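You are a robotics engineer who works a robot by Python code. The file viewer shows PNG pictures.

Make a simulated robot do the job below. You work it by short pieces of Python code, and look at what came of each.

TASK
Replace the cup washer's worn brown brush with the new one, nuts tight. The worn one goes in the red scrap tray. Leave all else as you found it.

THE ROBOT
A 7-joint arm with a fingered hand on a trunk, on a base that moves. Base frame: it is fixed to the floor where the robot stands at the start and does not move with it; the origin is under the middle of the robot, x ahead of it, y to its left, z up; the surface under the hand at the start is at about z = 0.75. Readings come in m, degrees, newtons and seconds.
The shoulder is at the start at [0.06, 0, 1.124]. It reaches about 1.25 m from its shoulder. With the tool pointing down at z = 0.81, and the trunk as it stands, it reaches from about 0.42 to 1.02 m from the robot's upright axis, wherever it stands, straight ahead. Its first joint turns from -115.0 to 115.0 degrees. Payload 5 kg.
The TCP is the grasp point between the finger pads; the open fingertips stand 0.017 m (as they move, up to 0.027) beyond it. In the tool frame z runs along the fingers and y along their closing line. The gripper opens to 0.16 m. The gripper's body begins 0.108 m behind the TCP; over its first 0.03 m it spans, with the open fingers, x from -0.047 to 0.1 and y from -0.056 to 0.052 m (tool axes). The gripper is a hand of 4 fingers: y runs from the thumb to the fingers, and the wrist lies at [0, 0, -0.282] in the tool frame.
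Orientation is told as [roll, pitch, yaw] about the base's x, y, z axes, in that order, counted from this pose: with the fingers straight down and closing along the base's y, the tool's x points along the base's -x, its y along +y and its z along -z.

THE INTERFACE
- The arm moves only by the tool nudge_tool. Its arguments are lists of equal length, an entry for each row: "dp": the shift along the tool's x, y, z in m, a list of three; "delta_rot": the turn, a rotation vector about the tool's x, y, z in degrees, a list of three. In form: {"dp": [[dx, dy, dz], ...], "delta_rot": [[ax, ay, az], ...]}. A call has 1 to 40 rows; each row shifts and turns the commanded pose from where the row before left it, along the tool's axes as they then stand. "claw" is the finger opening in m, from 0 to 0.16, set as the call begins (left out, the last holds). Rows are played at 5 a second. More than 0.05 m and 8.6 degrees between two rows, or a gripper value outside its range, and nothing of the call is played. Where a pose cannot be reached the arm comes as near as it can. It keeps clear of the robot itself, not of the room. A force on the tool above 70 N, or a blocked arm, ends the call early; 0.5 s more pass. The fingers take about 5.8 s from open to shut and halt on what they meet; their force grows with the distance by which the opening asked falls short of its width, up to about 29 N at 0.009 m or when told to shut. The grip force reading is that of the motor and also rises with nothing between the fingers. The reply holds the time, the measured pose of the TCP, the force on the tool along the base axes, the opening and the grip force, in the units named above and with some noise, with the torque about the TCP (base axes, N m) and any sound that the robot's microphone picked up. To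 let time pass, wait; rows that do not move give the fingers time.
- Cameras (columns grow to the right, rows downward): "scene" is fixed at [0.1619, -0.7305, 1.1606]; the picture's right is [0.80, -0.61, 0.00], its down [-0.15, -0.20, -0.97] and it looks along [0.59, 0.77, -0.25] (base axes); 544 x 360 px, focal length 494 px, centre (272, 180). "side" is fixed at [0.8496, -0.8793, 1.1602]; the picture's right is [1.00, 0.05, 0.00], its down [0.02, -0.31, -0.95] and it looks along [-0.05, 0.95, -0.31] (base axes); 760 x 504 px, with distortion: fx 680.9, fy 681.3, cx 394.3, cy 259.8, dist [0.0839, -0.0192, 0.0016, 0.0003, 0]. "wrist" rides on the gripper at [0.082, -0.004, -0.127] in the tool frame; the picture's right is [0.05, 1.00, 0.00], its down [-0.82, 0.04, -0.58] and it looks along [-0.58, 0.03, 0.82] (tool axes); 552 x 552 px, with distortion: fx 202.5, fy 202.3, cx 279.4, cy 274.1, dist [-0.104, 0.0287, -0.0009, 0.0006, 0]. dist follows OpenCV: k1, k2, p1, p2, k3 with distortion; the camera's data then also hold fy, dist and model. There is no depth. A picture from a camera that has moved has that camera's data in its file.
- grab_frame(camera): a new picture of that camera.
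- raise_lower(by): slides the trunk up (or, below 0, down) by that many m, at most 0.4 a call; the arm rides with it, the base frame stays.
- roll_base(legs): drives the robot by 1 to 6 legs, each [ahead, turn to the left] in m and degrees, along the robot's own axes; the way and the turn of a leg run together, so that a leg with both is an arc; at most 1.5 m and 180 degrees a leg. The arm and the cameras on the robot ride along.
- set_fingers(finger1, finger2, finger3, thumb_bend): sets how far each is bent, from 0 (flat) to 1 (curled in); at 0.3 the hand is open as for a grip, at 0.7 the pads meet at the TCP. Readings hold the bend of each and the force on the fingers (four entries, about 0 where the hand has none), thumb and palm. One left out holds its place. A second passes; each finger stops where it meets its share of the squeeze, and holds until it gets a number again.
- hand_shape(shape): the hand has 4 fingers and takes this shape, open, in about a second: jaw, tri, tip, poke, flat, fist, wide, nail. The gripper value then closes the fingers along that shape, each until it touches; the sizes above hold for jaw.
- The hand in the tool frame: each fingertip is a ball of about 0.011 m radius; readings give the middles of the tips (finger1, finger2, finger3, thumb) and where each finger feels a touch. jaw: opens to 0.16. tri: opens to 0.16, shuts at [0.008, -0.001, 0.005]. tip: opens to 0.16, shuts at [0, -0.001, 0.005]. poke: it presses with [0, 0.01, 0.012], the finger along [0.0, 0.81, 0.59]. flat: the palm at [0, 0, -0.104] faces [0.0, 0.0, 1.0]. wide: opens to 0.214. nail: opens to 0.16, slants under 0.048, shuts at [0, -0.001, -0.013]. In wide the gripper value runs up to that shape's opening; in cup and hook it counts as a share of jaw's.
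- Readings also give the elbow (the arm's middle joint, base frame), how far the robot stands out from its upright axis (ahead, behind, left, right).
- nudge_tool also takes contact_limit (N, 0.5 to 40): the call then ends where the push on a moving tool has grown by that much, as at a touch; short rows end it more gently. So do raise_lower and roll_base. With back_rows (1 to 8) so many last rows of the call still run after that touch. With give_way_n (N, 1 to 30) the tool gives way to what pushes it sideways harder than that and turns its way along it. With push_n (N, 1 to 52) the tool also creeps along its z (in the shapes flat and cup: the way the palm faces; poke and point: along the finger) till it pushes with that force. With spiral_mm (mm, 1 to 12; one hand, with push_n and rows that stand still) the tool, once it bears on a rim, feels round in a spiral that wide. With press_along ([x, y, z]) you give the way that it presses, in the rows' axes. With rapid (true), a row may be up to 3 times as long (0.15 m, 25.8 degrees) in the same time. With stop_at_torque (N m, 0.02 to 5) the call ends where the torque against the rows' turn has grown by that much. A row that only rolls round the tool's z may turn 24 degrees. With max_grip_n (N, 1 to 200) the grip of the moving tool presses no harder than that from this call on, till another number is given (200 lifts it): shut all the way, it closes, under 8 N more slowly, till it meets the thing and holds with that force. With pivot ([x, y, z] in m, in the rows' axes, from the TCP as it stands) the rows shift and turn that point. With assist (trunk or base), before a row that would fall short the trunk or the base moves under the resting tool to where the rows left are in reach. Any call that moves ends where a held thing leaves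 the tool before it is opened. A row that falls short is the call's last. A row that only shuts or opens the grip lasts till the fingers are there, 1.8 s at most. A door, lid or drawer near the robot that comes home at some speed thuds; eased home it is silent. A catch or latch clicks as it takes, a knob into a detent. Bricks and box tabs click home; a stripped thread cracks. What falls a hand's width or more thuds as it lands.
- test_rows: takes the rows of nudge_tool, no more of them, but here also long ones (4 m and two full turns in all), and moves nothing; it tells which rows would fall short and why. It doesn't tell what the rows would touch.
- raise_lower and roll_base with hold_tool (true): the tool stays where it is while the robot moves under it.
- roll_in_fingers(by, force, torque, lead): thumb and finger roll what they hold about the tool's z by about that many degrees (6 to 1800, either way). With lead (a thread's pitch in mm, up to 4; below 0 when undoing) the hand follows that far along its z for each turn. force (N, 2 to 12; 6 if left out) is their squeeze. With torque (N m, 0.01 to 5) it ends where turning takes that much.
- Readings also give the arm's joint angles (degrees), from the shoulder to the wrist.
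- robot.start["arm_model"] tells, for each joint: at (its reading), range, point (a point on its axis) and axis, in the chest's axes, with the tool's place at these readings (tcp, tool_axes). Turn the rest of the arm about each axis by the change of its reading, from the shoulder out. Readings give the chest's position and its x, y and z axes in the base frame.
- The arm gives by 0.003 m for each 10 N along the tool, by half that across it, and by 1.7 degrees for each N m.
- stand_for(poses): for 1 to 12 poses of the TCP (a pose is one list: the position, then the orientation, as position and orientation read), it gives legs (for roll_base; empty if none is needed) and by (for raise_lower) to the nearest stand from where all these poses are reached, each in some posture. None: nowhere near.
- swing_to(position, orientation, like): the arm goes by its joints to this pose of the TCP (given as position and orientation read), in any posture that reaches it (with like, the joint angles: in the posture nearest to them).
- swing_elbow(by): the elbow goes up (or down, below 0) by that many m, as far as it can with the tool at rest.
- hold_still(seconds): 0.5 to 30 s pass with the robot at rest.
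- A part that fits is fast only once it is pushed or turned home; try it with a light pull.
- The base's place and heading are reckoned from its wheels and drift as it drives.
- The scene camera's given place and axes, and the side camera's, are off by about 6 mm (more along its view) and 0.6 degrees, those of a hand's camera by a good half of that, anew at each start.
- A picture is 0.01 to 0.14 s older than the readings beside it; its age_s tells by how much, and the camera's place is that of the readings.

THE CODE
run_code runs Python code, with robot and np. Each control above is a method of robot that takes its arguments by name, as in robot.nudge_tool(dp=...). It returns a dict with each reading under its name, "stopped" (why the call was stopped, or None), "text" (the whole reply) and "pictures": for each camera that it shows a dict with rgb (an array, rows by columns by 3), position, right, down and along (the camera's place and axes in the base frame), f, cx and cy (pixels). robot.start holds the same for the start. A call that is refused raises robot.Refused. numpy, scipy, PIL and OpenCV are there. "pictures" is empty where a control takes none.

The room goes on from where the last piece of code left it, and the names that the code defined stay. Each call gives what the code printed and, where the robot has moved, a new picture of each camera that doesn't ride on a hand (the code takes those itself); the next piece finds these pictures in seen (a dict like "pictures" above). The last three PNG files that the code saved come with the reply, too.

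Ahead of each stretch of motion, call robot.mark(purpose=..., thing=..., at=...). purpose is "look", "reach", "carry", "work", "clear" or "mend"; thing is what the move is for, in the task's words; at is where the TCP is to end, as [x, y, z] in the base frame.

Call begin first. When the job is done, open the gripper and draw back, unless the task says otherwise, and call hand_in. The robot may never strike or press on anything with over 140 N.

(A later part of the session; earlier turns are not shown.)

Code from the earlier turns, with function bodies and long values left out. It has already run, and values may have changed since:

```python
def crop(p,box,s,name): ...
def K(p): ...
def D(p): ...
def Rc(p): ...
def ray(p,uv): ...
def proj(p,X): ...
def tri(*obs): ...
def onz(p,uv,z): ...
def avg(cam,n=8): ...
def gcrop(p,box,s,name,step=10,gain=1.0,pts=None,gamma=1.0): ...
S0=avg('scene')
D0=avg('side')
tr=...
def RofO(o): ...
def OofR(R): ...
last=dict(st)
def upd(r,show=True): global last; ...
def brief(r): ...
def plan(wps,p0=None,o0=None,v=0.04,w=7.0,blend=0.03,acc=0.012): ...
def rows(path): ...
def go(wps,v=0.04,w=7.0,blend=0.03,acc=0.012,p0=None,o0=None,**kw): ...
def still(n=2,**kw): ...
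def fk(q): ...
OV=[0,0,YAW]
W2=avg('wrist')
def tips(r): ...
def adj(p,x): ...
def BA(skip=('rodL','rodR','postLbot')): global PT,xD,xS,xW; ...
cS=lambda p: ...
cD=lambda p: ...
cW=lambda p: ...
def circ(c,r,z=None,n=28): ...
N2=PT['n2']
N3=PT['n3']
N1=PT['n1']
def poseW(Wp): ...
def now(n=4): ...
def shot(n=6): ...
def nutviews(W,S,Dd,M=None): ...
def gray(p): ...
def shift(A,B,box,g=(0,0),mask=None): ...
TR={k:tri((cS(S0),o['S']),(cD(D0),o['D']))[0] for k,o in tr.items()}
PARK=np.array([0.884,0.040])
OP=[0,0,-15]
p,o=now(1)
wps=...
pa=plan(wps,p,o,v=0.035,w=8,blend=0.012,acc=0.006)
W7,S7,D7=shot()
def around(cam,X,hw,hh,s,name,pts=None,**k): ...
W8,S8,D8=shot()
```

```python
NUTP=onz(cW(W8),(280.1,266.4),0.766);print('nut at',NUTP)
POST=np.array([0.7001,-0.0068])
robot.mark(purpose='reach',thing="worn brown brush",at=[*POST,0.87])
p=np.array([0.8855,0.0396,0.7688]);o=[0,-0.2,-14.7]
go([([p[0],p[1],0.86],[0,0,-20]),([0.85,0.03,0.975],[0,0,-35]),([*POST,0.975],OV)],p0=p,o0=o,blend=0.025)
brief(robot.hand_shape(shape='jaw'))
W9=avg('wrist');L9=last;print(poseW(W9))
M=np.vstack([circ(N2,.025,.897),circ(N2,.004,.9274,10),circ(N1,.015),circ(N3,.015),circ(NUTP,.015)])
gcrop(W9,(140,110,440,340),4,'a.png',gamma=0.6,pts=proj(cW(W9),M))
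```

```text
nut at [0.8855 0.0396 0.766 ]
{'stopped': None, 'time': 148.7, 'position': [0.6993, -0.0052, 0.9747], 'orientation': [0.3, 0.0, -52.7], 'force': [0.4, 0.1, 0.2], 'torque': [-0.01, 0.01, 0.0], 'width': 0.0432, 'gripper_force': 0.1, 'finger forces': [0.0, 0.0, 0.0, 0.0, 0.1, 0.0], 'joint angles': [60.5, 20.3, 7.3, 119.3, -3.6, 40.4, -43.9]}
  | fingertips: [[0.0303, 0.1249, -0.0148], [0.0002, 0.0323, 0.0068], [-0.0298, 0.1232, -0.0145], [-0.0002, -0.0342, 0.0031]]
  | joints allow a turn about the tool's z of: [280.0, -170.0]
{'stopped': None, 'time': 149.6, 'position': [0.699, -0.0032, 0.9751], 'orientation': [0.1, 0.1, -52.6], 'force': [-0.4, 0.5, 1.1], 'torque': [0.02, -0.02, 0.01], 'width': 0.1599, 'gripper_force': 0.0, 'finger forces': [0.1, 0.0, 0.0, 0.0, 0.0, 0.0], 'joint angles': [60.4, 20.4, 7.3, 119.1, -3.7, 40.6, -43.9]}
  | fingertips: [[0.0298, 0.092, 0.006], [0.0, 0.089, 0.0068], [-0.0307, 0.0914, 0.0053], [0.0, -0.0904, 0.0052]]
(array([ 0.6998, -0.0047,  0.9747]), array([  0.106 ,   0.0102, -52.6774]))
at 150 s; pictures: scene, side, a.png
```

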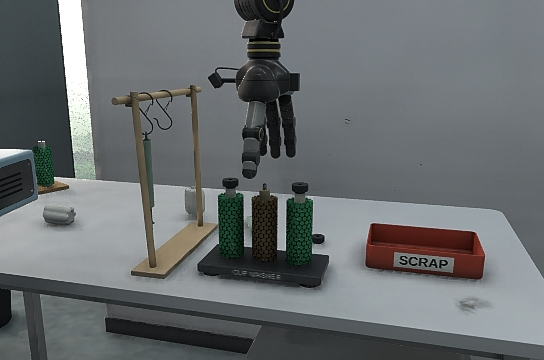

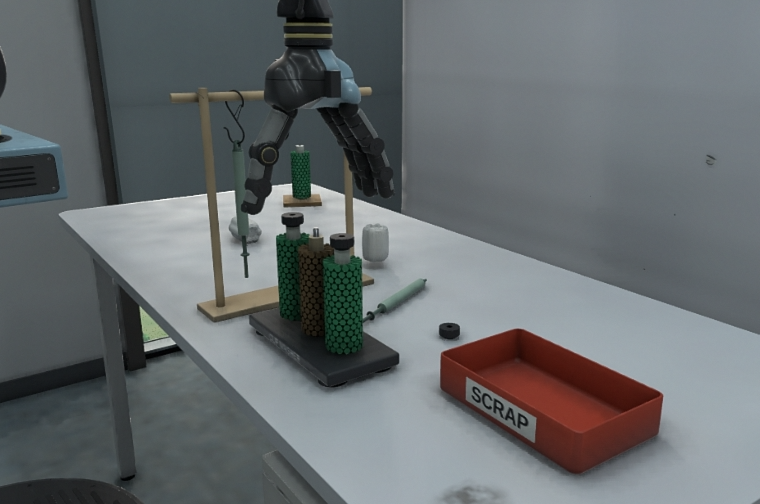

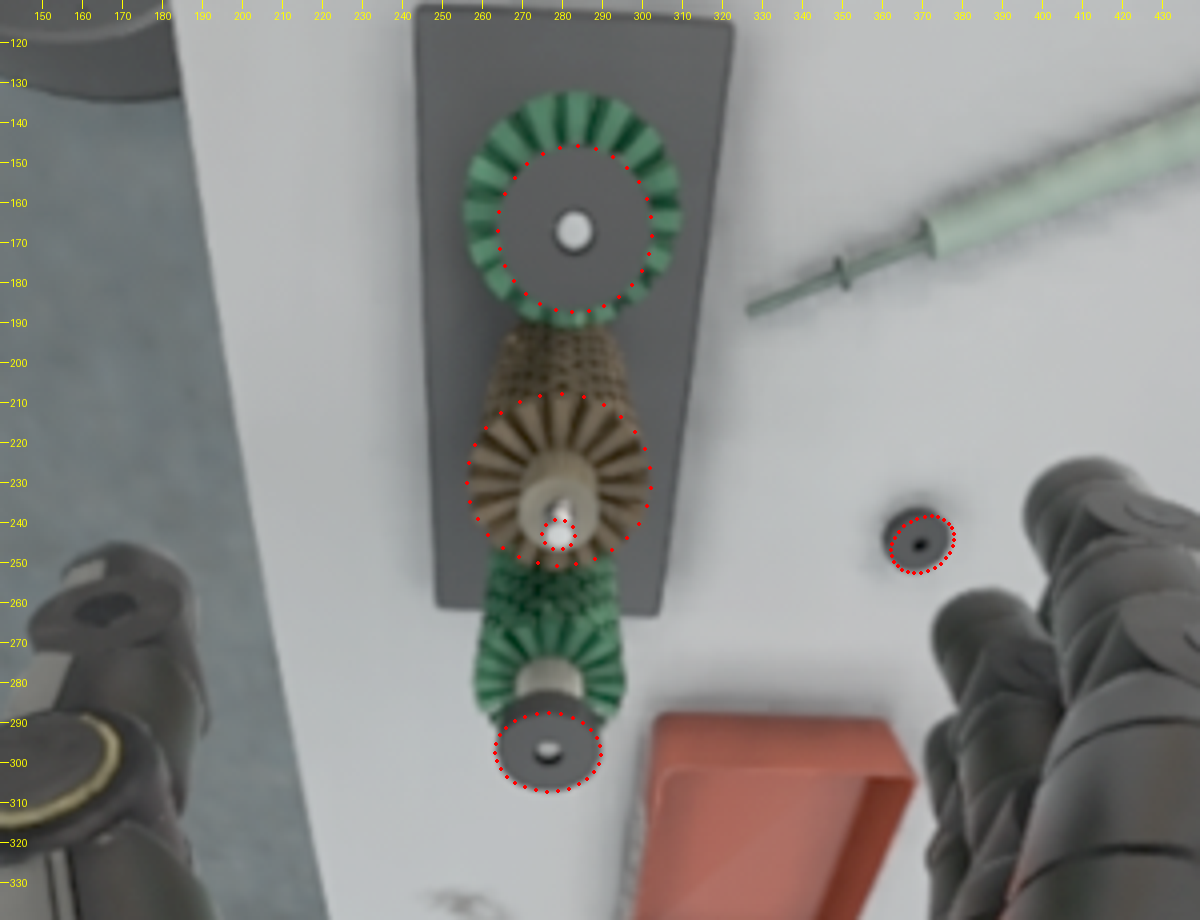

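```python
p,o=poseW(W9)
go([([0.7001,-0.0064,0.872],OV)],p0=p,o0=o,v=0.009,acc=0.004,claw=0.066)
W10=avg('wrist');print(poseW(W10))
gcrop(W10,(170,170,390,380),5,'a.png',gamma=0.6,pts=proj(cW(W10),np.vstack([M,tips(last)])))
```

```text
{'stopped': None, 'time': 152.8, 'position': [0.7006, -0.0087, 0.8725], 'orientation': [0.1, 0.1, -52.6], 'force': [-0.3, -0.3, -0.7], 'torque': [0.01, 0.03, 0.01], 'width': 0.0656, 'gripper_force': 0.1, 'finger forces': [0.0, 0.1, 0.0, 0.0, 0.0, 0.0], 'joint angles': [60.0, 30.0, 6.4, 121.1, -6.2, 29.2, -42.1]}
  | fingertips: [[0.0298, 0.0434, 0.0062], [-0.0003, 0.0442, 0.0055], [-0.0302, 0.0431, 0.0061], [-0.0001, -0.0449, 0.0041]]
  | joints allow a turn about the tool's z of: [280.0, -180.0]
(array([ 0.6994, -0.009 ,  0.873 ]), array([ -0.0288,   0.1656, -52.8746]))
at 153 s; pictures: scene, side, a.png
```

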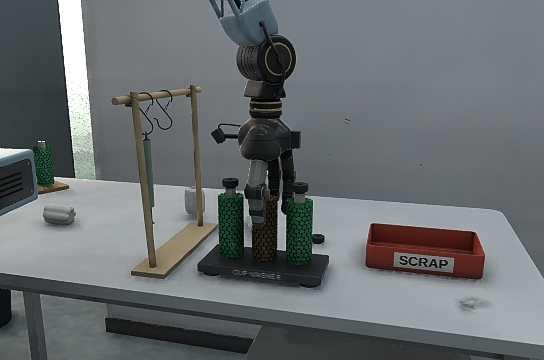

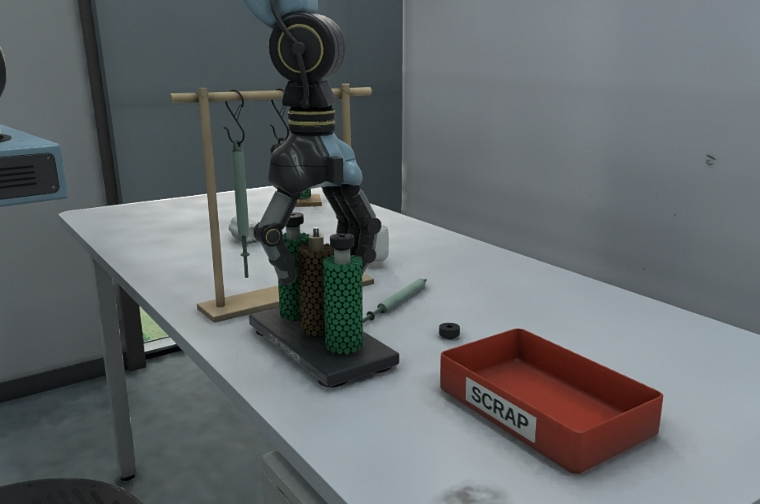

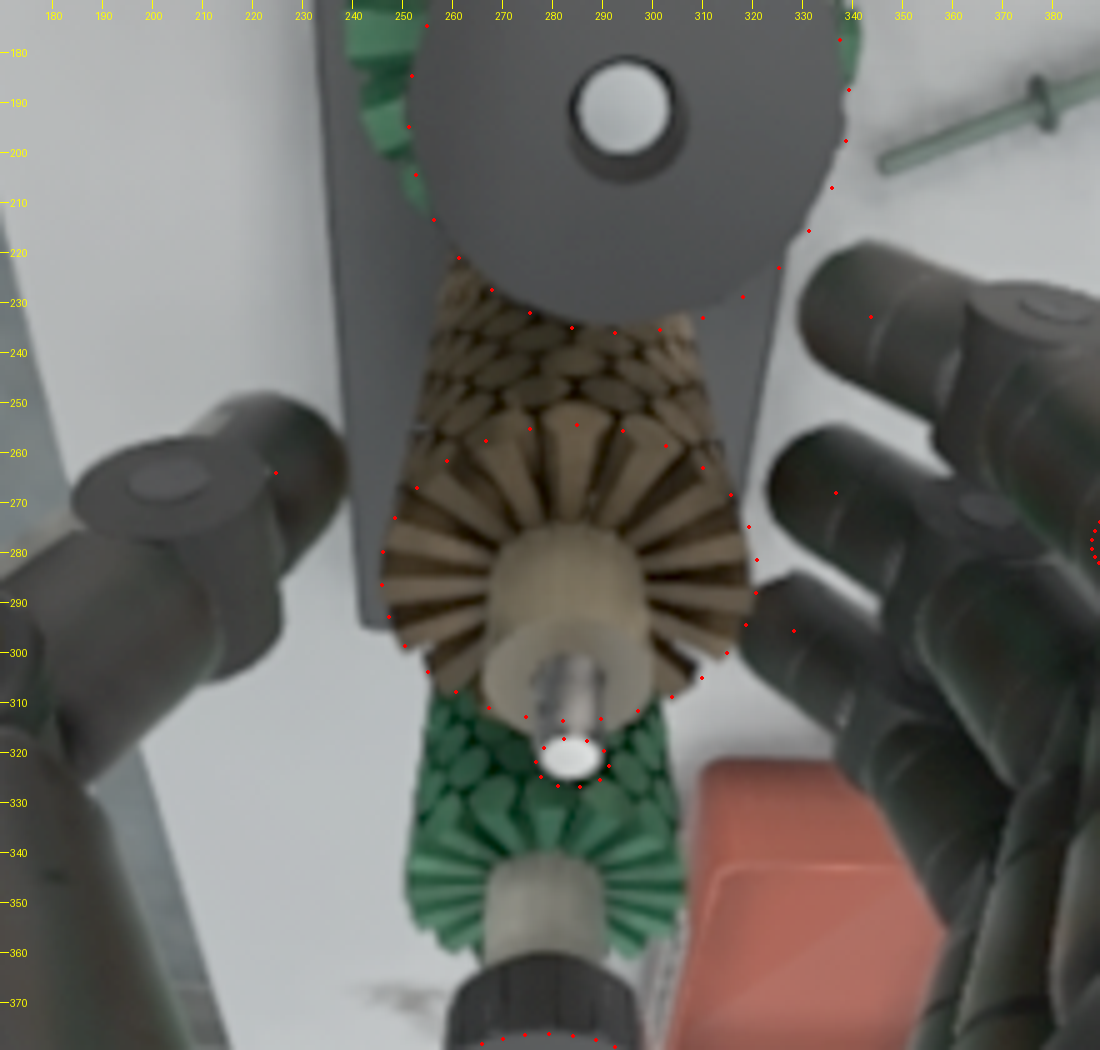

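```python
def rel(d,n=1,extra=0,rot=(0,0,0),**kw):
    """shift d in base axes (and base-axis rotvec rot, deg) spread over n rows"""
    R=RofO(last['orientation']); dd=(R.T@np.array(d,float)/n).tolist(); rr=(R.T@np.array(rot,float)/n).tolist()
    return brief(robot.nudge_tool(dp=[dd]*n+[[0,0,0]]*extra,delta_rot=[rr]*n+[[0,0,0]]*extra,**kw))
rel([0,0.0016,0],1,3,claw=0.0,max_grip_n=14)
W11,S11,D11=shot();L11=last;print(poseW(W11))
gcrop(W11,(170,170,390,380),5,'a.png',gamma=0.6,pts=proj(cW(W11),tips(last)))
```

```text
{'stopped': None, 'time': 154.1, 'position': [0.699, -0.0075, 0.872], 'orientation': [0.1, 0.1, -52.6], 'force': [0.2, 0.1, 0.5], 'torque': [-0.01, 0.04, -0.02], 'width': 0.0429, 'gripper_force': 0.1, 'finger forces': [0.1, 0.5, 0.0, 0.0, 0.4, 0.0], 'joint angles': [59.8, 30.0, 6.3, 121.3, -6.3, 29.0, -41.9]}
  | mean force: [-0.21, 0.07, 0.04]
  | fingertips: [[0.0306, 0.0266, 0.0061], [0.0, 0.0356, 0.0071], [-0.0302, 0.0271, 0.0065], [0.0003, -0.037, 0.0047]]
  | touch: [-, [0.0, 0.0252, 0.0071], -, [-0.0001, -0.0257, 0.0041]]
  | joints allow a turn about the tool's z of: [280.0, -180.0]
(array([ 0.6994, -0.0079,  0.8728]), array([  0.1603,   0.0036, -52.8455]))
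at 154 s; pictures: scene, side, a.png
```

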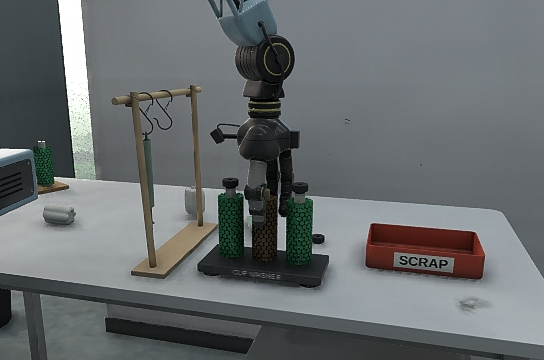

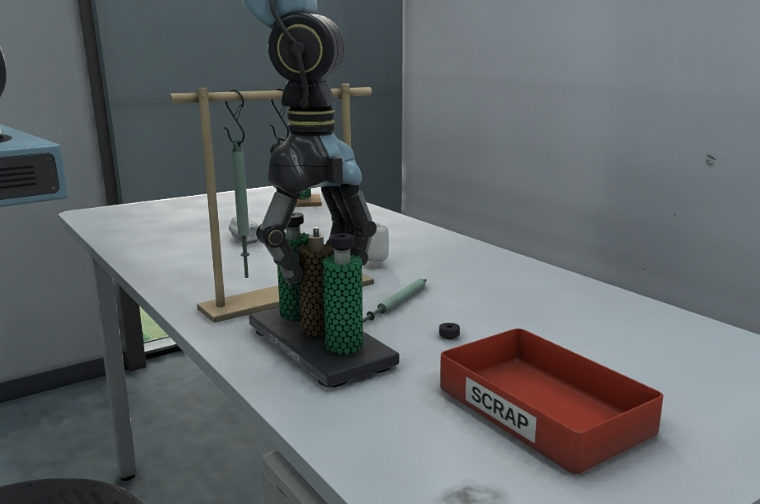

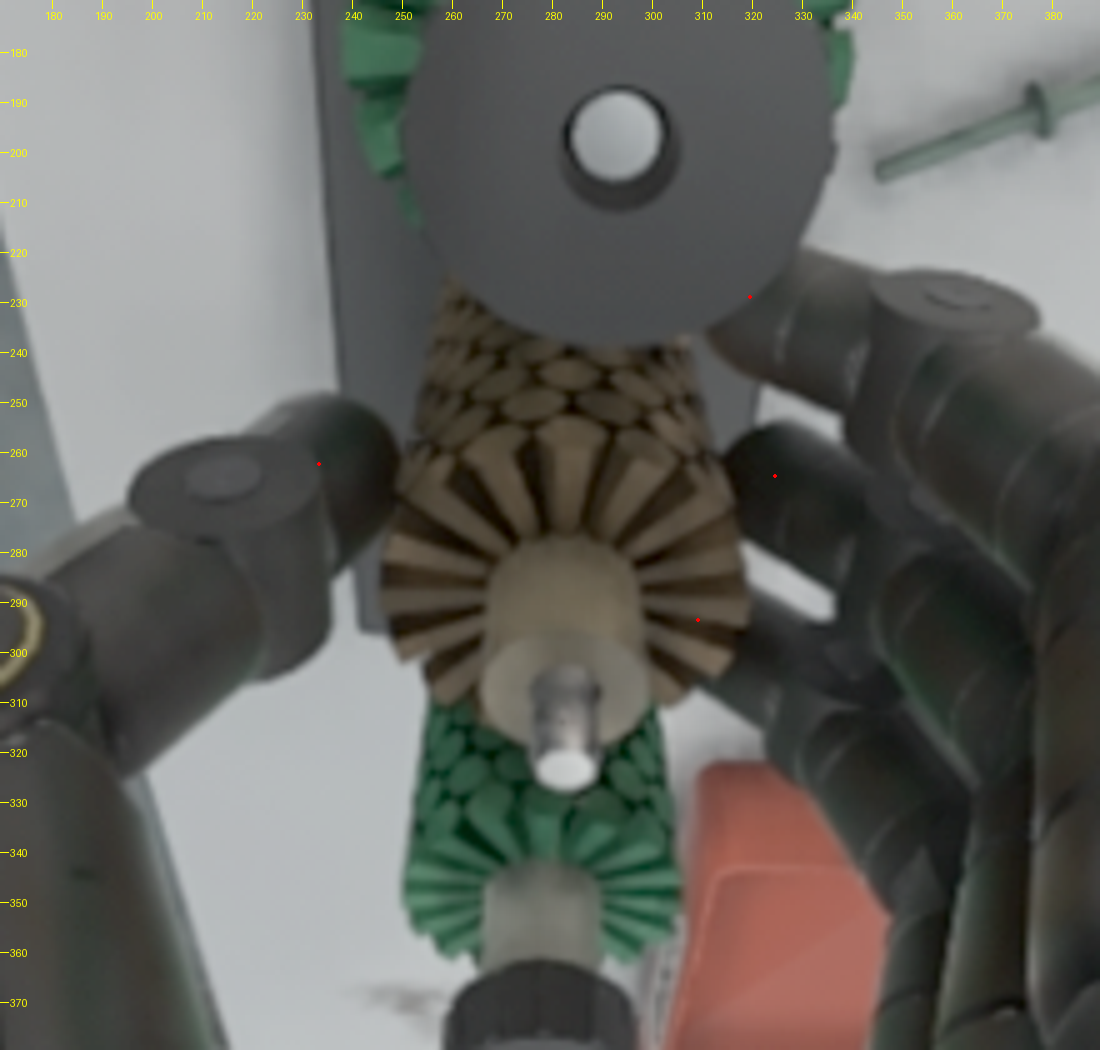

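```python
brief(robot.hold_still(seconds=0.8))
W11,S11,D11=shot();L11=last;print(poseW(W11))
gcrop(W11,(170,170,390,380),5,'a.png',gamma=0.6,pts=proj(cW(W11),tips(last)))
```

```text
{'stopped': None, 'time': 154.9, 'position': [0.6991, -0.0074, 0.872], 'orientation': [0.1, 0.1, -52.6], 'force': [0.3, 0.9, 0.9], 'torque': [0.0, 0.0, -0.03], 'width': 0.0356, 'gripper_force': 0.1, 'finger forces': [0.7, 0.2, 0.7, 0.0, 0.8, 0.0], 'joint angles': [59.8, 30.0, 6.3, 121.2, -6.3, 29.0, -41.9]}
  | mean force: [0.1, -0.12, 0.01]
  | fingertips: [[0.0297, 0.0155, 0.0071], [-0.0003, 0.0346, 0.0056], [-0.0303, 0.0159, 0.0073], [0.0003, -0.037, 0.0047]]
  | touch: [[0.0218, 0.0117, 0.0064], -, [-0.0221, 0.0118, 0.0073], [0.0006, -0.026, 0.0044]]
(array([ 0.6994, -0.0078,  0.8728]), array([  0.165 ,   0.0023, -52.8421]))
at 155 s; pictures: scene, side, a.png
```

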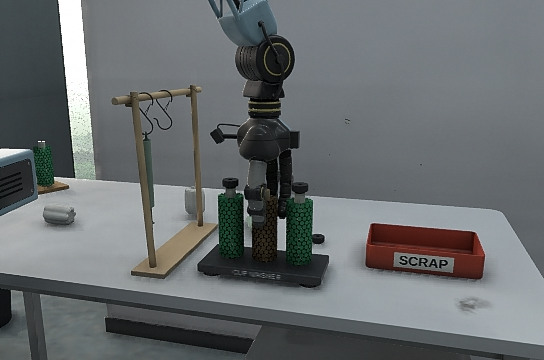

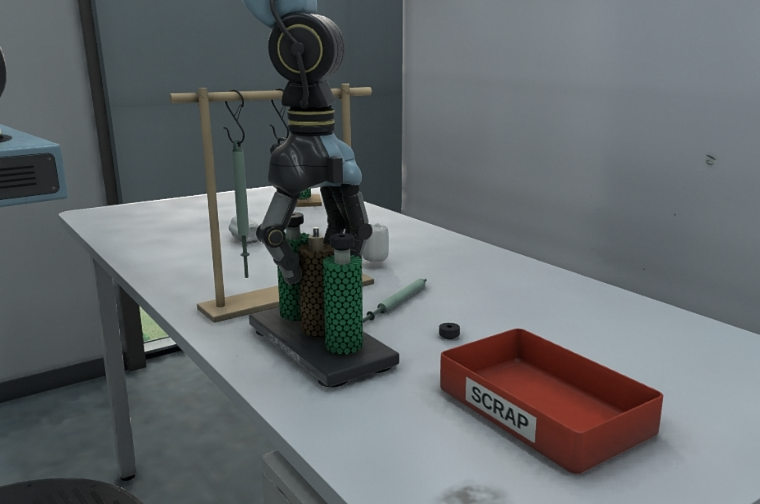

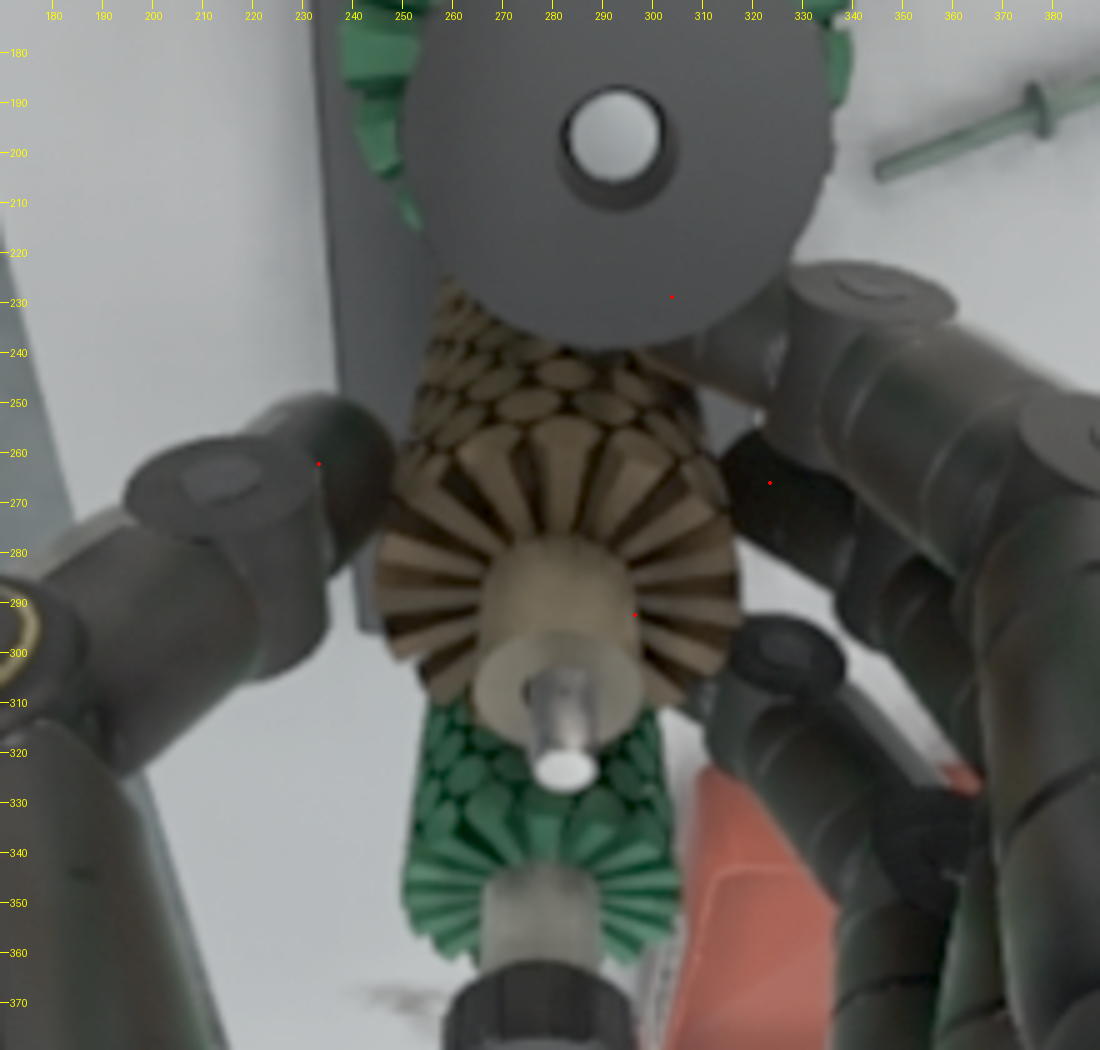

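```python
brief(robot.hold_still(seconds=0.8))
W11,S11,D11=shot();L11=last;print(poseW(W11))
gcrop(W11,(230,240,340,340),10,'a.png',gamma=0.6)
```

```text
{'stopped': None, 'time': 155.7, 'position': [0.6993, -0.0072, 0.8717], 'orientation': [0.2, 0.1, -52.6], 'force': [0.5, 0.2, 0.9], 'torque': [0.04, -0.04, 0.01], 'width': 0.031, 'gripper_force': 14.3, 'finger forces': [4.3, 3.5, 4.4, 0.0, 9.6, 0.1], 'joint angles': [59.8, 30.0, 6.4, 121.3, -6.2, 28.9, -42.0]}
  | mean force: [1.65, 1.24, 0.47]
  | fingertips: [[0.0308, 0.0119, 0.0074], [0.0005, 0.0331, 0.0053], [-0.0301, 0.0122, 0.0067], [-0.0002, -0.0355, 0.0038]]
  | touch: [[0.0221, 0.0103, 0.0072], [0.0002, 0.0242, 0.0047], [-0.0217, 0.0104, 0.0072], [0.0007, -0.0263, 0.0037]]
(array([ 0.6997, -0.0076,  0.8726]), array([  0.2122,   0.0016, -52.8335]))
at 156 s; pictures: scene, side, a.png
```

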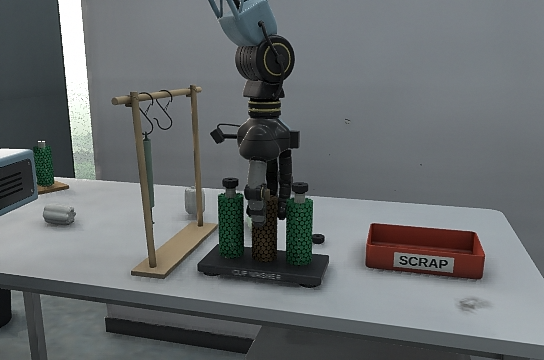

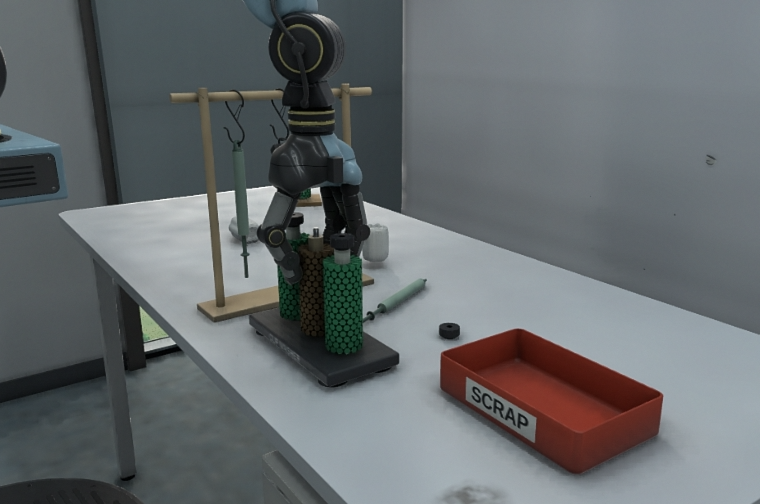

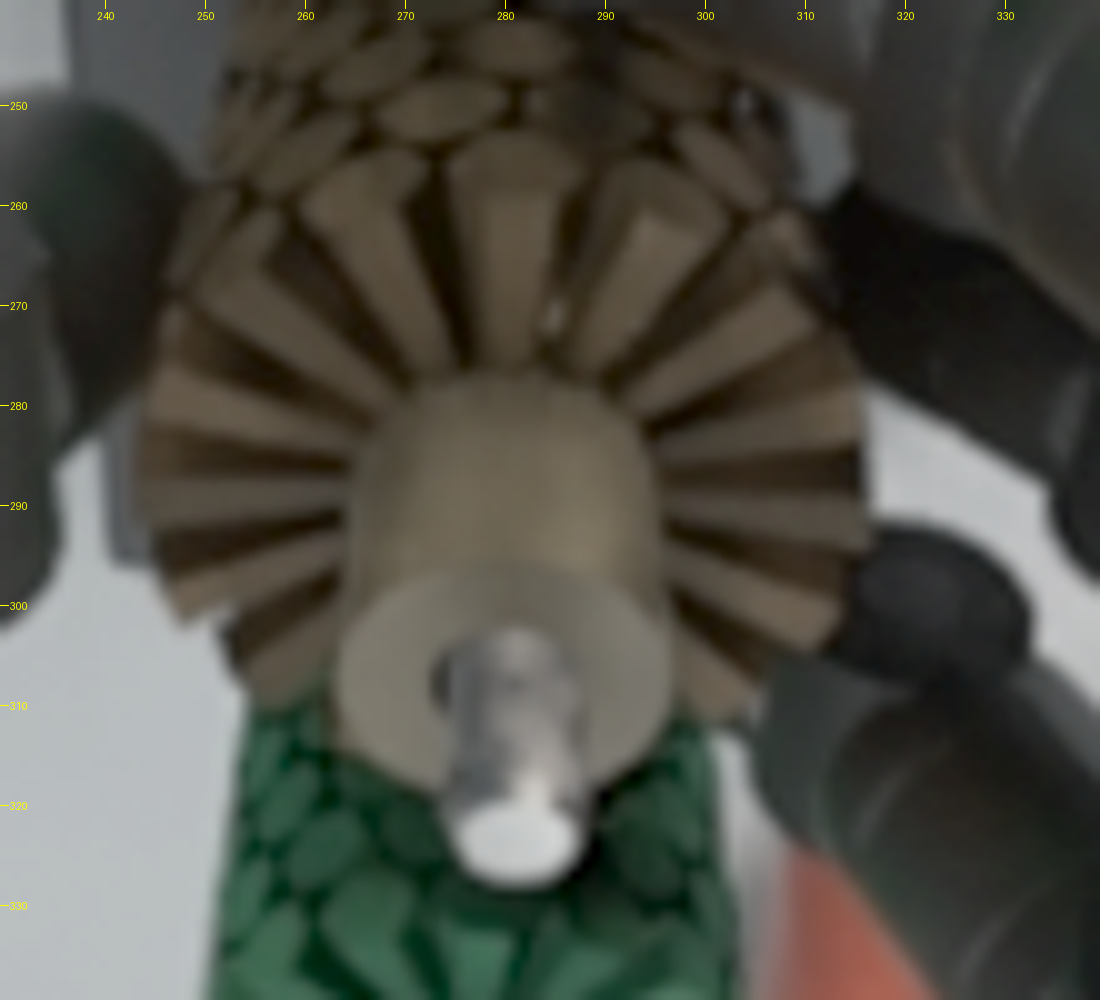

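```python
TRAY=np.array([0.9837,-0.1646])
robot.mark(purpose='carry',thing="worn brown brush",at=[*TRAY,0.851])
R=RofO([0.1,0.05,-52.7])
d=[[0.0005,0.0005,0.004]]+[[0,0,0.0175]]*10
brief(robot.nudge_tool(dp=[(R.T@np.array(x)).tolist() for x in d],delta_rot=[[0,0,0]]*len(d),contact_limit=8))
W12,S12,D12=shot();L12=last;print(poseW(W12))
gcrop(W12,(200,130,360,340),5,'a.png',gamma=0.6)
around(cD(D12),[*POST,1.0],60,85,6,'b.png',step=10);around(cS(S12),[*POST,1.0],50,62,8,'c.png',step=10)
```

```text
{'stopped': None, 'time': 163.5, 'position': [0.7018, -0.0055, 1.0537], 'orientation': [-0.4, 0.4, -52.7], 'force': [0.0, 0.2, -0.8], 'torque': [0.0, 0.01, 0.02], 'width': 0.0302, 'gripper_force': 14.1, 'finger forces': [6.1, 5.4, 6.2, 0.0, 13.4, 0.0], 'joint angles': [60.7, 15.0, 7.5, 114.9, -2.6, 50.8, -45.0]}
  | fingertips: [[0.0304, 0.011, 0.0067], [0.0005, 0.0331, 0.0053], [-0.0301, 0.0122, 0.0067], [0.0001, -0.0347, 0.0042]]
  | touch: [[0.0218, 0.0086, 0.007], [0.0003, 0.0251, 0.0064], [-0.022, 0.0098, 0.0071], [0.0006, -0.0257, 0.0035]]
  | joints allow a turn about the tool's z of: [230.0, -160.0]
(array([ 0.7019, -0.0077,  1.054 ]), array([ -0.5061,   0.3478, -52.7788]))
at 163 s; pictures: scene, side, a.png, b.png, c.png
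```

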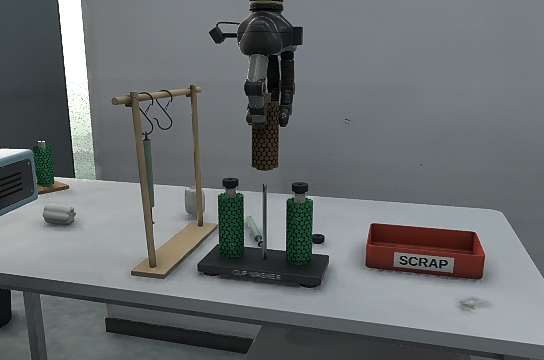

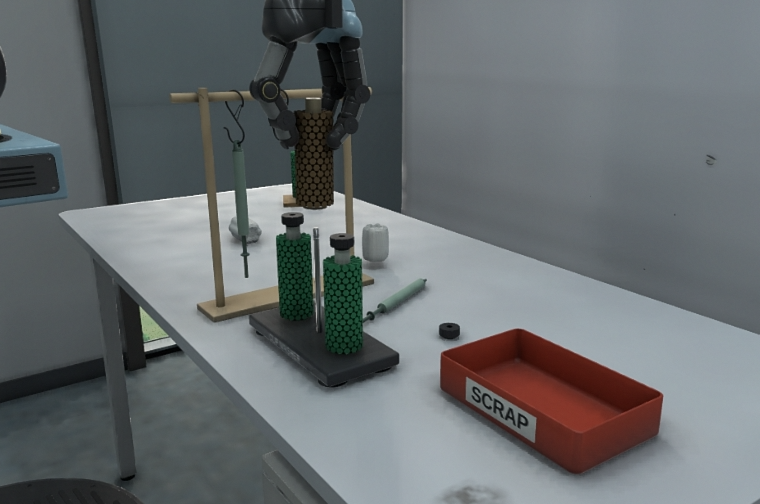

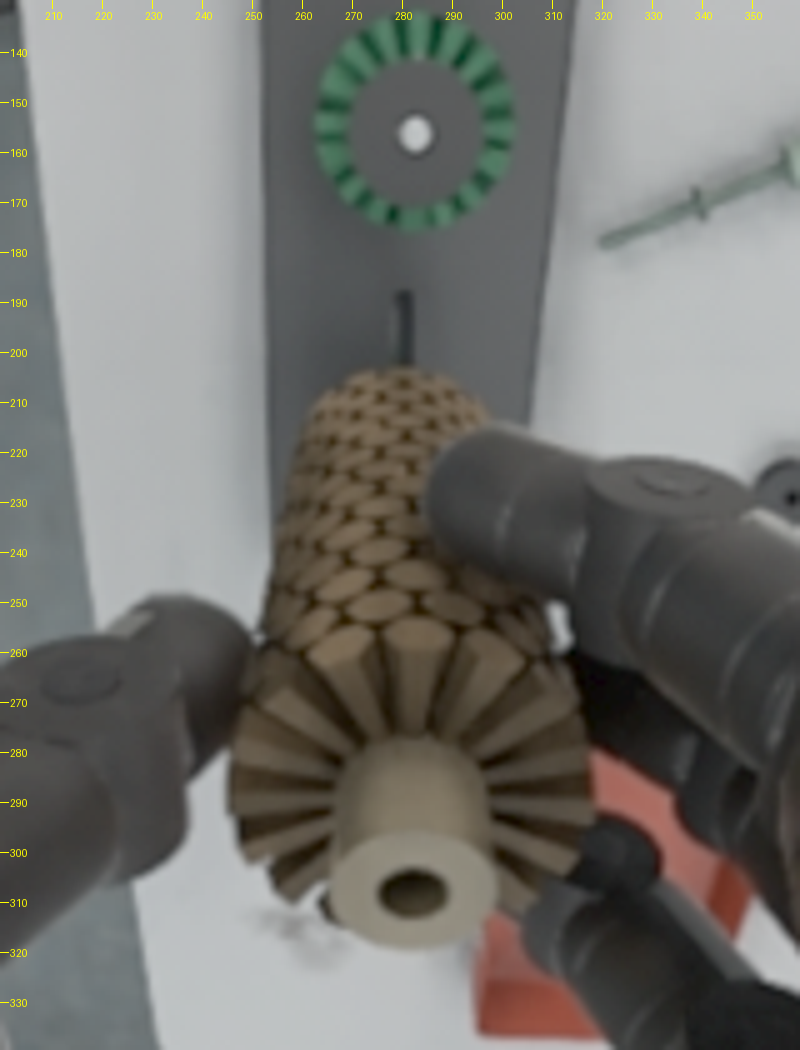

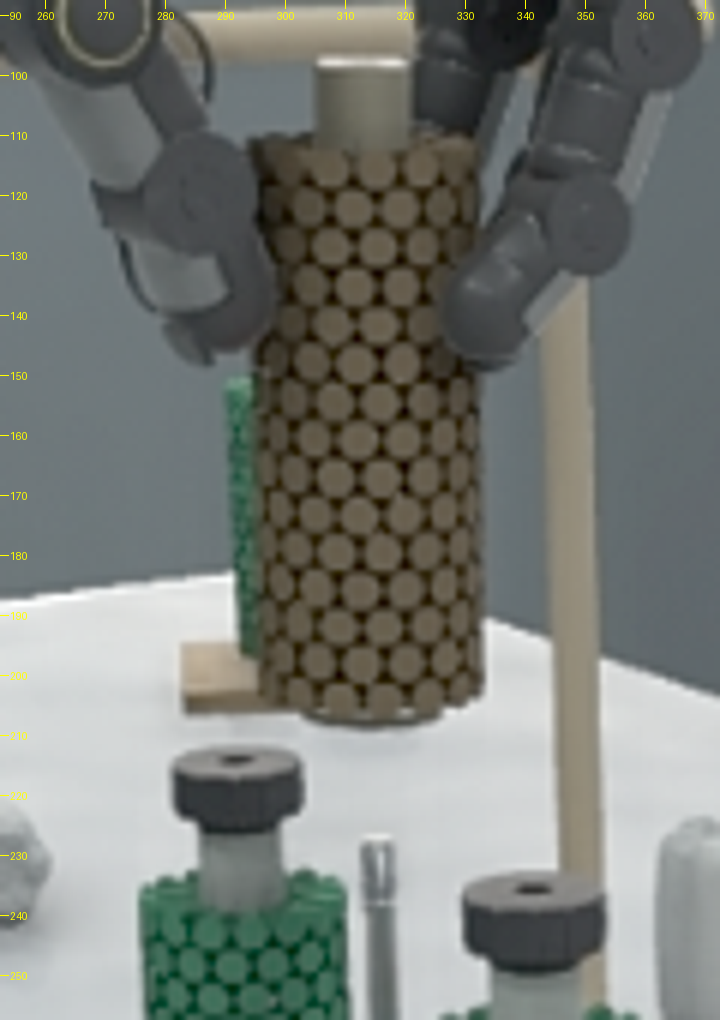

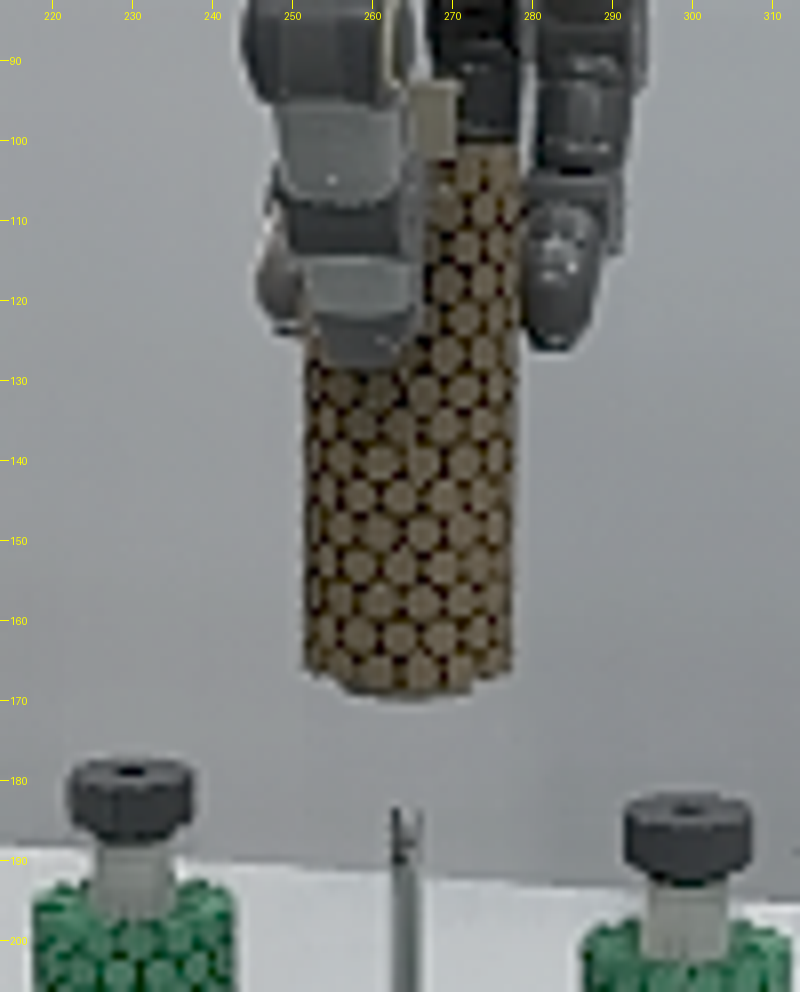

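```python
p=np.array([0.7016,-0.0066,1.0532]);o=[-0.2,0.2,-52.7]
OT=[0,0,-50]
go([([0.80,-0.06,1.058],OV),([TRAY[0]-0.005,TRAY[1]+0.003,0.98],OT),([*TRAY,0.868],OT)],p0=p,o0=o,blend=0.025,acc=0.008)
if last['stopped'] is None and last['gripper_force']>3:
    brief(robot.nudge_tool(dp=[[0,0,0.004]]*3+[[0,0,0.0012]]*12,delta_rot=[[0,0,0]]*15,contact_limit=2.5))
W13,S13,D13=shot();L13=last;print(poseW(W13))
gcrop(W13,(140,100,420,380),4,'a.png',gamma=0.6)
around(cD(D13),[*TRAY,0.83],120,110,4,'b.png',step=20)
```

```text
{'stopped': None, 'time': 167.1, 'position': [0.9838, -0.1622, 0.8643], 'orientation': [0.1, 0.1, -50.0], 'force': [-0.1, 0.5, 0.1], 'torque': [-0.01, -0.02, 0.01], 'width': 0.0302, 'gripper_force': 14.1, 'finger forces': [5.9, 5.3, 6.2, 0.0, 13.4, 0.0], 'joint angles': [64.1, 58.1, 5.6, 63.8, -5.6, 58.4, -54.0]}
  | fingertips: [[0.0304, 0.011, 0.0067], [0.0005, 0.0331, 0.0053], [-0.0301, 0.0122, 0.0067], [0.0001, -0.0347, 0.0042]]
  | touch: [[0.0219, 0.0088, 0.0072], [-0.0002, 0.025, 0.0063], [-0.0216, 0.0101, 0.007], [-0.0005, -0.0245, 0.0048]]
  | joints allow a turn about the tool's z of: [250.0, -140.0]
{'stopped': "stopped in row 7: the force on the tool changed by as much as was asked; the commanded pose now lies on the row's line, as far along as the tool got", 'time': 169.0, 'position': [0.9851, -0.1634, 0.8518], 'orientation': [0.1, 0.1, -50.0], 'force': [-1.1, -0.3, 1.3], 'torque': [0.07, -0.01, 0.05], 'width': 0.0303, 'gripper_force': 13.2, 'finger forces': [5.7, 5.6, 6.3, 0.0, 13.5, 0.0], 'joint angles': [64.1, 59.0, 5.6, 63.6, -5.6, 57.7, -54.1]}
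  | fingertips: [[0.0304, 0.011, 0.0067], [0.0005, 0.0331, 0.0053], [-0.0301, 0.0122, 0.0067], [0.0001, -0.0347, 0.0042]]
  | touch: [[0.0219, 0.0088, 0.0071], [0.0001, 0.0249, 0.0063], [-0.0218, 0.01, 0.0072], [-0.0004, -0.0246, 0.0039]]
  | joints allow a turn about the tool's z of: [260.0, -140.0]
  | stopped in row 7: the force on the tool changed by as much as was asked; the commanded pose now lies on the row's line, as far along as the tool got
(array([ 0.9844, -0.1637,  0.8527]), array([ -0.0072,   0.2206, -50.1192]))
at 169 s; pictures: scene, side, a.png, b.png
```

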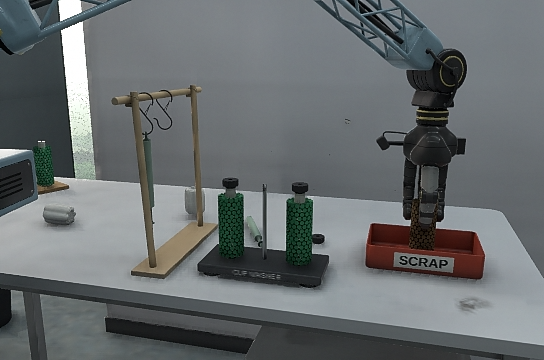

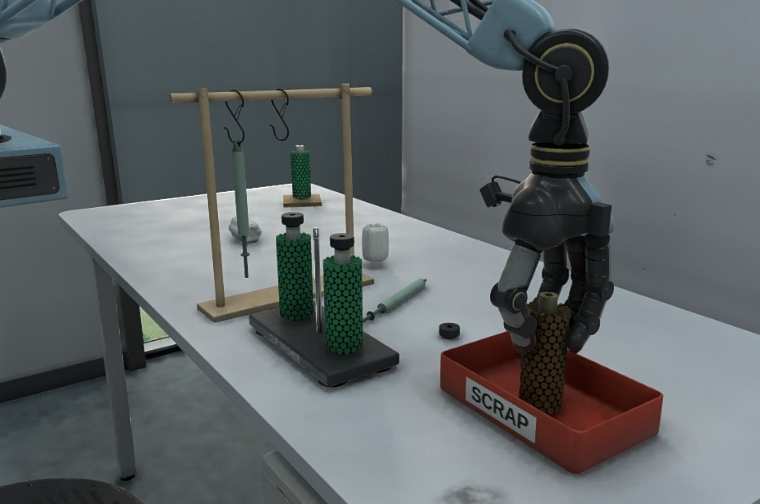

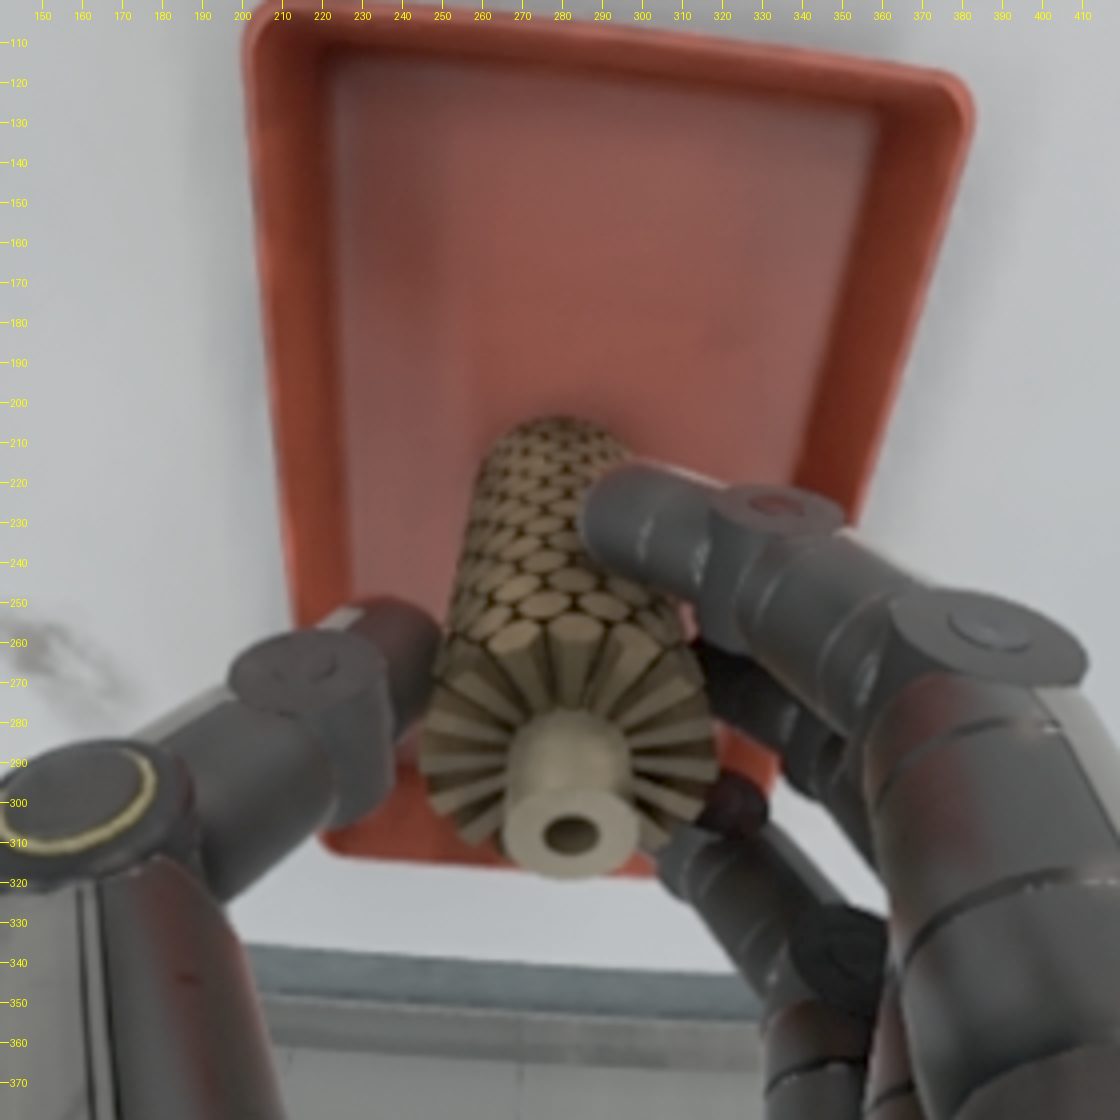

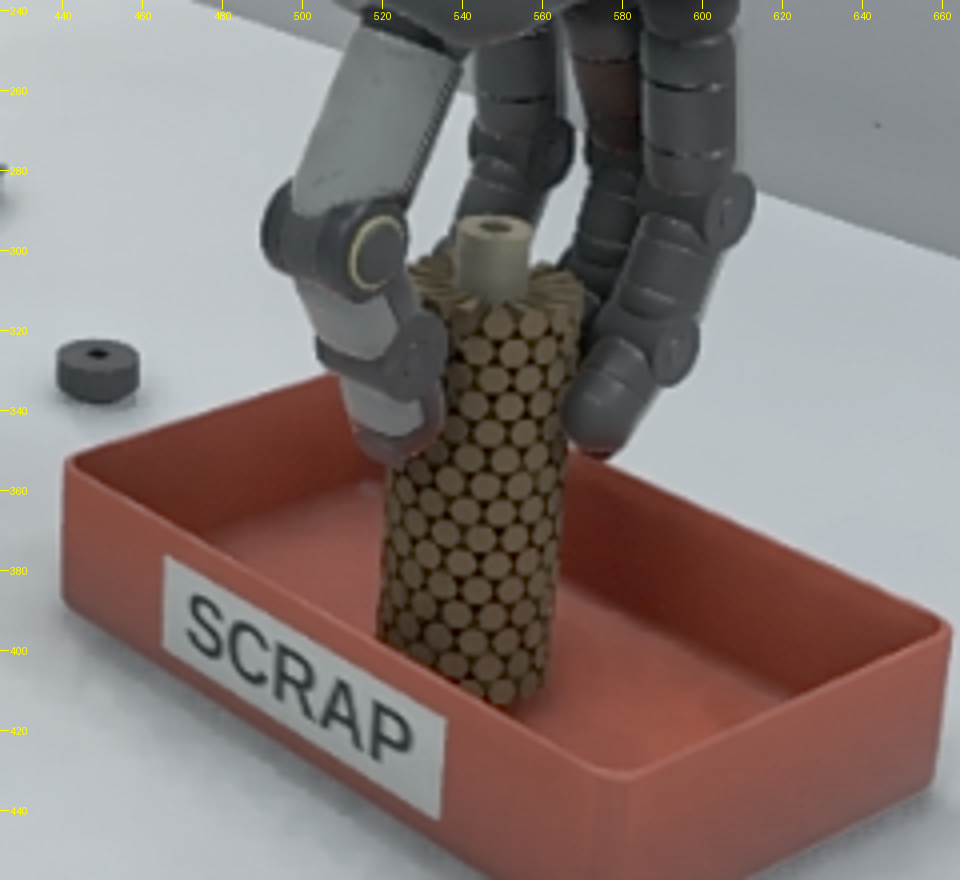

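```python
robot.mark(purpose='clear',thing="worn brown brush",at=[*TRAY,0.95])
still(2,claw=0.08)
NEW=PT['new'][:2].copy();ON=[0,0,25]
p=np.array([0.9847,-0.1636,0.8522]);o=[0.05,0.15,-50]
wps=[([p[0],p[1],0.97],OT),([0.90,0.06,1.16],[0,0,-32]),([0.68,0.55,1.16],[0,0,5]),([*NEW,1.02],ON),([*NEW,0.965],ON)]
pa=plan(wps,p,o,v=0.048,blend=0.025)
for q,R in pa: print(q,OofR(R).round(1))
print(robot.test_rows(**rows(pa))['text'])
Wt=avg('wrist',2);gcrop(Wt,(140,100,420,380),4,'a.png',gamma=0.6)
```

```text
{'stopped': None, 'time': 171.2, 'position': [0.9852, -0.1635, 0.8514], 'orientation': [0.1, 0.1, -50.0], 'force': [0.4, -0.4, 0.4], 'torque': [-0.01, -0.01, -0.01], 'width': 0.0848, 'gripper_force': 0.0, 'finger forces': [0.0, 0.1, 0.0, 0.0, 0.0, 0.0], 'joint angles': [64.1, 59.0, 5.6, 63.6, -5.6, 57.7, -54.0]}
  | mean force: [-0.02, -0.12, 0.64]
  | fingertips: [[0.03, 0.0516, 0.0069], [0.0002, 0.0527, 0.006], [-0.0294, 0.051, 0.006], [0.0006, -0.0558, 0.0036]]
  | joints allow a turn about the tool's z of: [260.0, -140.0]
[ 0.9847 -0.1636  0.8522] [  0.1   0.2 -50. ]
[ 0.9847 -0.1636  0.864 ] [  0.    0.1 -50. ]
[ 0.9847 -0.1636  0.8877] [  0.    0.1 -50. ]
[ 0.9846 -0.1634  0.9231] [  0.    0.1 -50. ]
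[ 0.9818 -0.1561  0.9667] [  0.   0. -50.]
[ 0.9713 -0.1283  0.9998] [  0.    0.  -47.2]
[ 0.9583 -0.0938  1.0293] [  0.    0.  -44.4]
[ 0.9451 -0.0591  1.0588] [  0.    0.  -41.6]
[ 0.932  -0.0244  1.0883] [  0.    0.  -38.8]
[0.9188 0.0103 1.1177] [  0.   0. -36.]
[0.9053 0.0455 1.1454] [  0.    0.  -33.2]
[0.8888 0.0848 1.1589] [  0.    0.  -30.2]
[0.8696 0.1277 1.16  ] [  0.    0.  -26.9]
[0.8502 0.1709 1.16  ] [  0.    0.  -23.6]
[0.8308 0.2141 1.16  ] [  0.    0.  -20.4]
[0.8114 0.2573 1.16  ] [  0.    0.  -17.1]
[0.792  0.3005 1.16  ] [  0.    0.  -13.8]
[0.7726 0.3437 1.16  ] [  0.    0.  -10.6]
[0.7532 0.387  1.16  ] [ 0.   0.  -7.3]
[0.7338 0.4302 1.16  ] [ 0.  0. -4.]
[0.7144 0.4734 1.16  ] [ 0.   0.  -0.8]
[0.695  0.5165 1.1597] [0.  0.  2.5]
[0.6759 0.5589 1.1544] [0.  0.  5.5]
[0.6573 0.5996 1.1399] [0.  0.  7.9]
[0.6388 0.64   1.1236] [ 0.   0.  10.2]
[0.6203 0.6805 1.1073] [ 0.   0.  12.5]
[0.6018 0.7209 1.0909] [ 0.   0.  14.9]
[0.5833 0.7613 1.0746] [ 0.   0.  17.2]
[0.5648 0.8018 1.0582] [ 0.   0.  19.5]
[0.5463 0.8422 1.0419] [ 0.   0.  21.9]
[0.5294 0.8793 1.023 ] [ 0.   0.  24.2]
[0.5228 0.8937 0.9985] [ 0.  0. 25.]
[0.5217 0.896  0.9766] [ 0.  0. 25.]
[0.5216 0.8963 0.965 ] [ 0.  0. 25.]
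every row is in reach
fingertips at the last pose, as now bent (base frame): [[0.47, 0.93, 0.954], [0.497, 0.944, 0.955], [0.524, 0.955, 0.955], [0.541, 0.848, 0.957]]
at 171 s; pictures: scene, side, a.png
```

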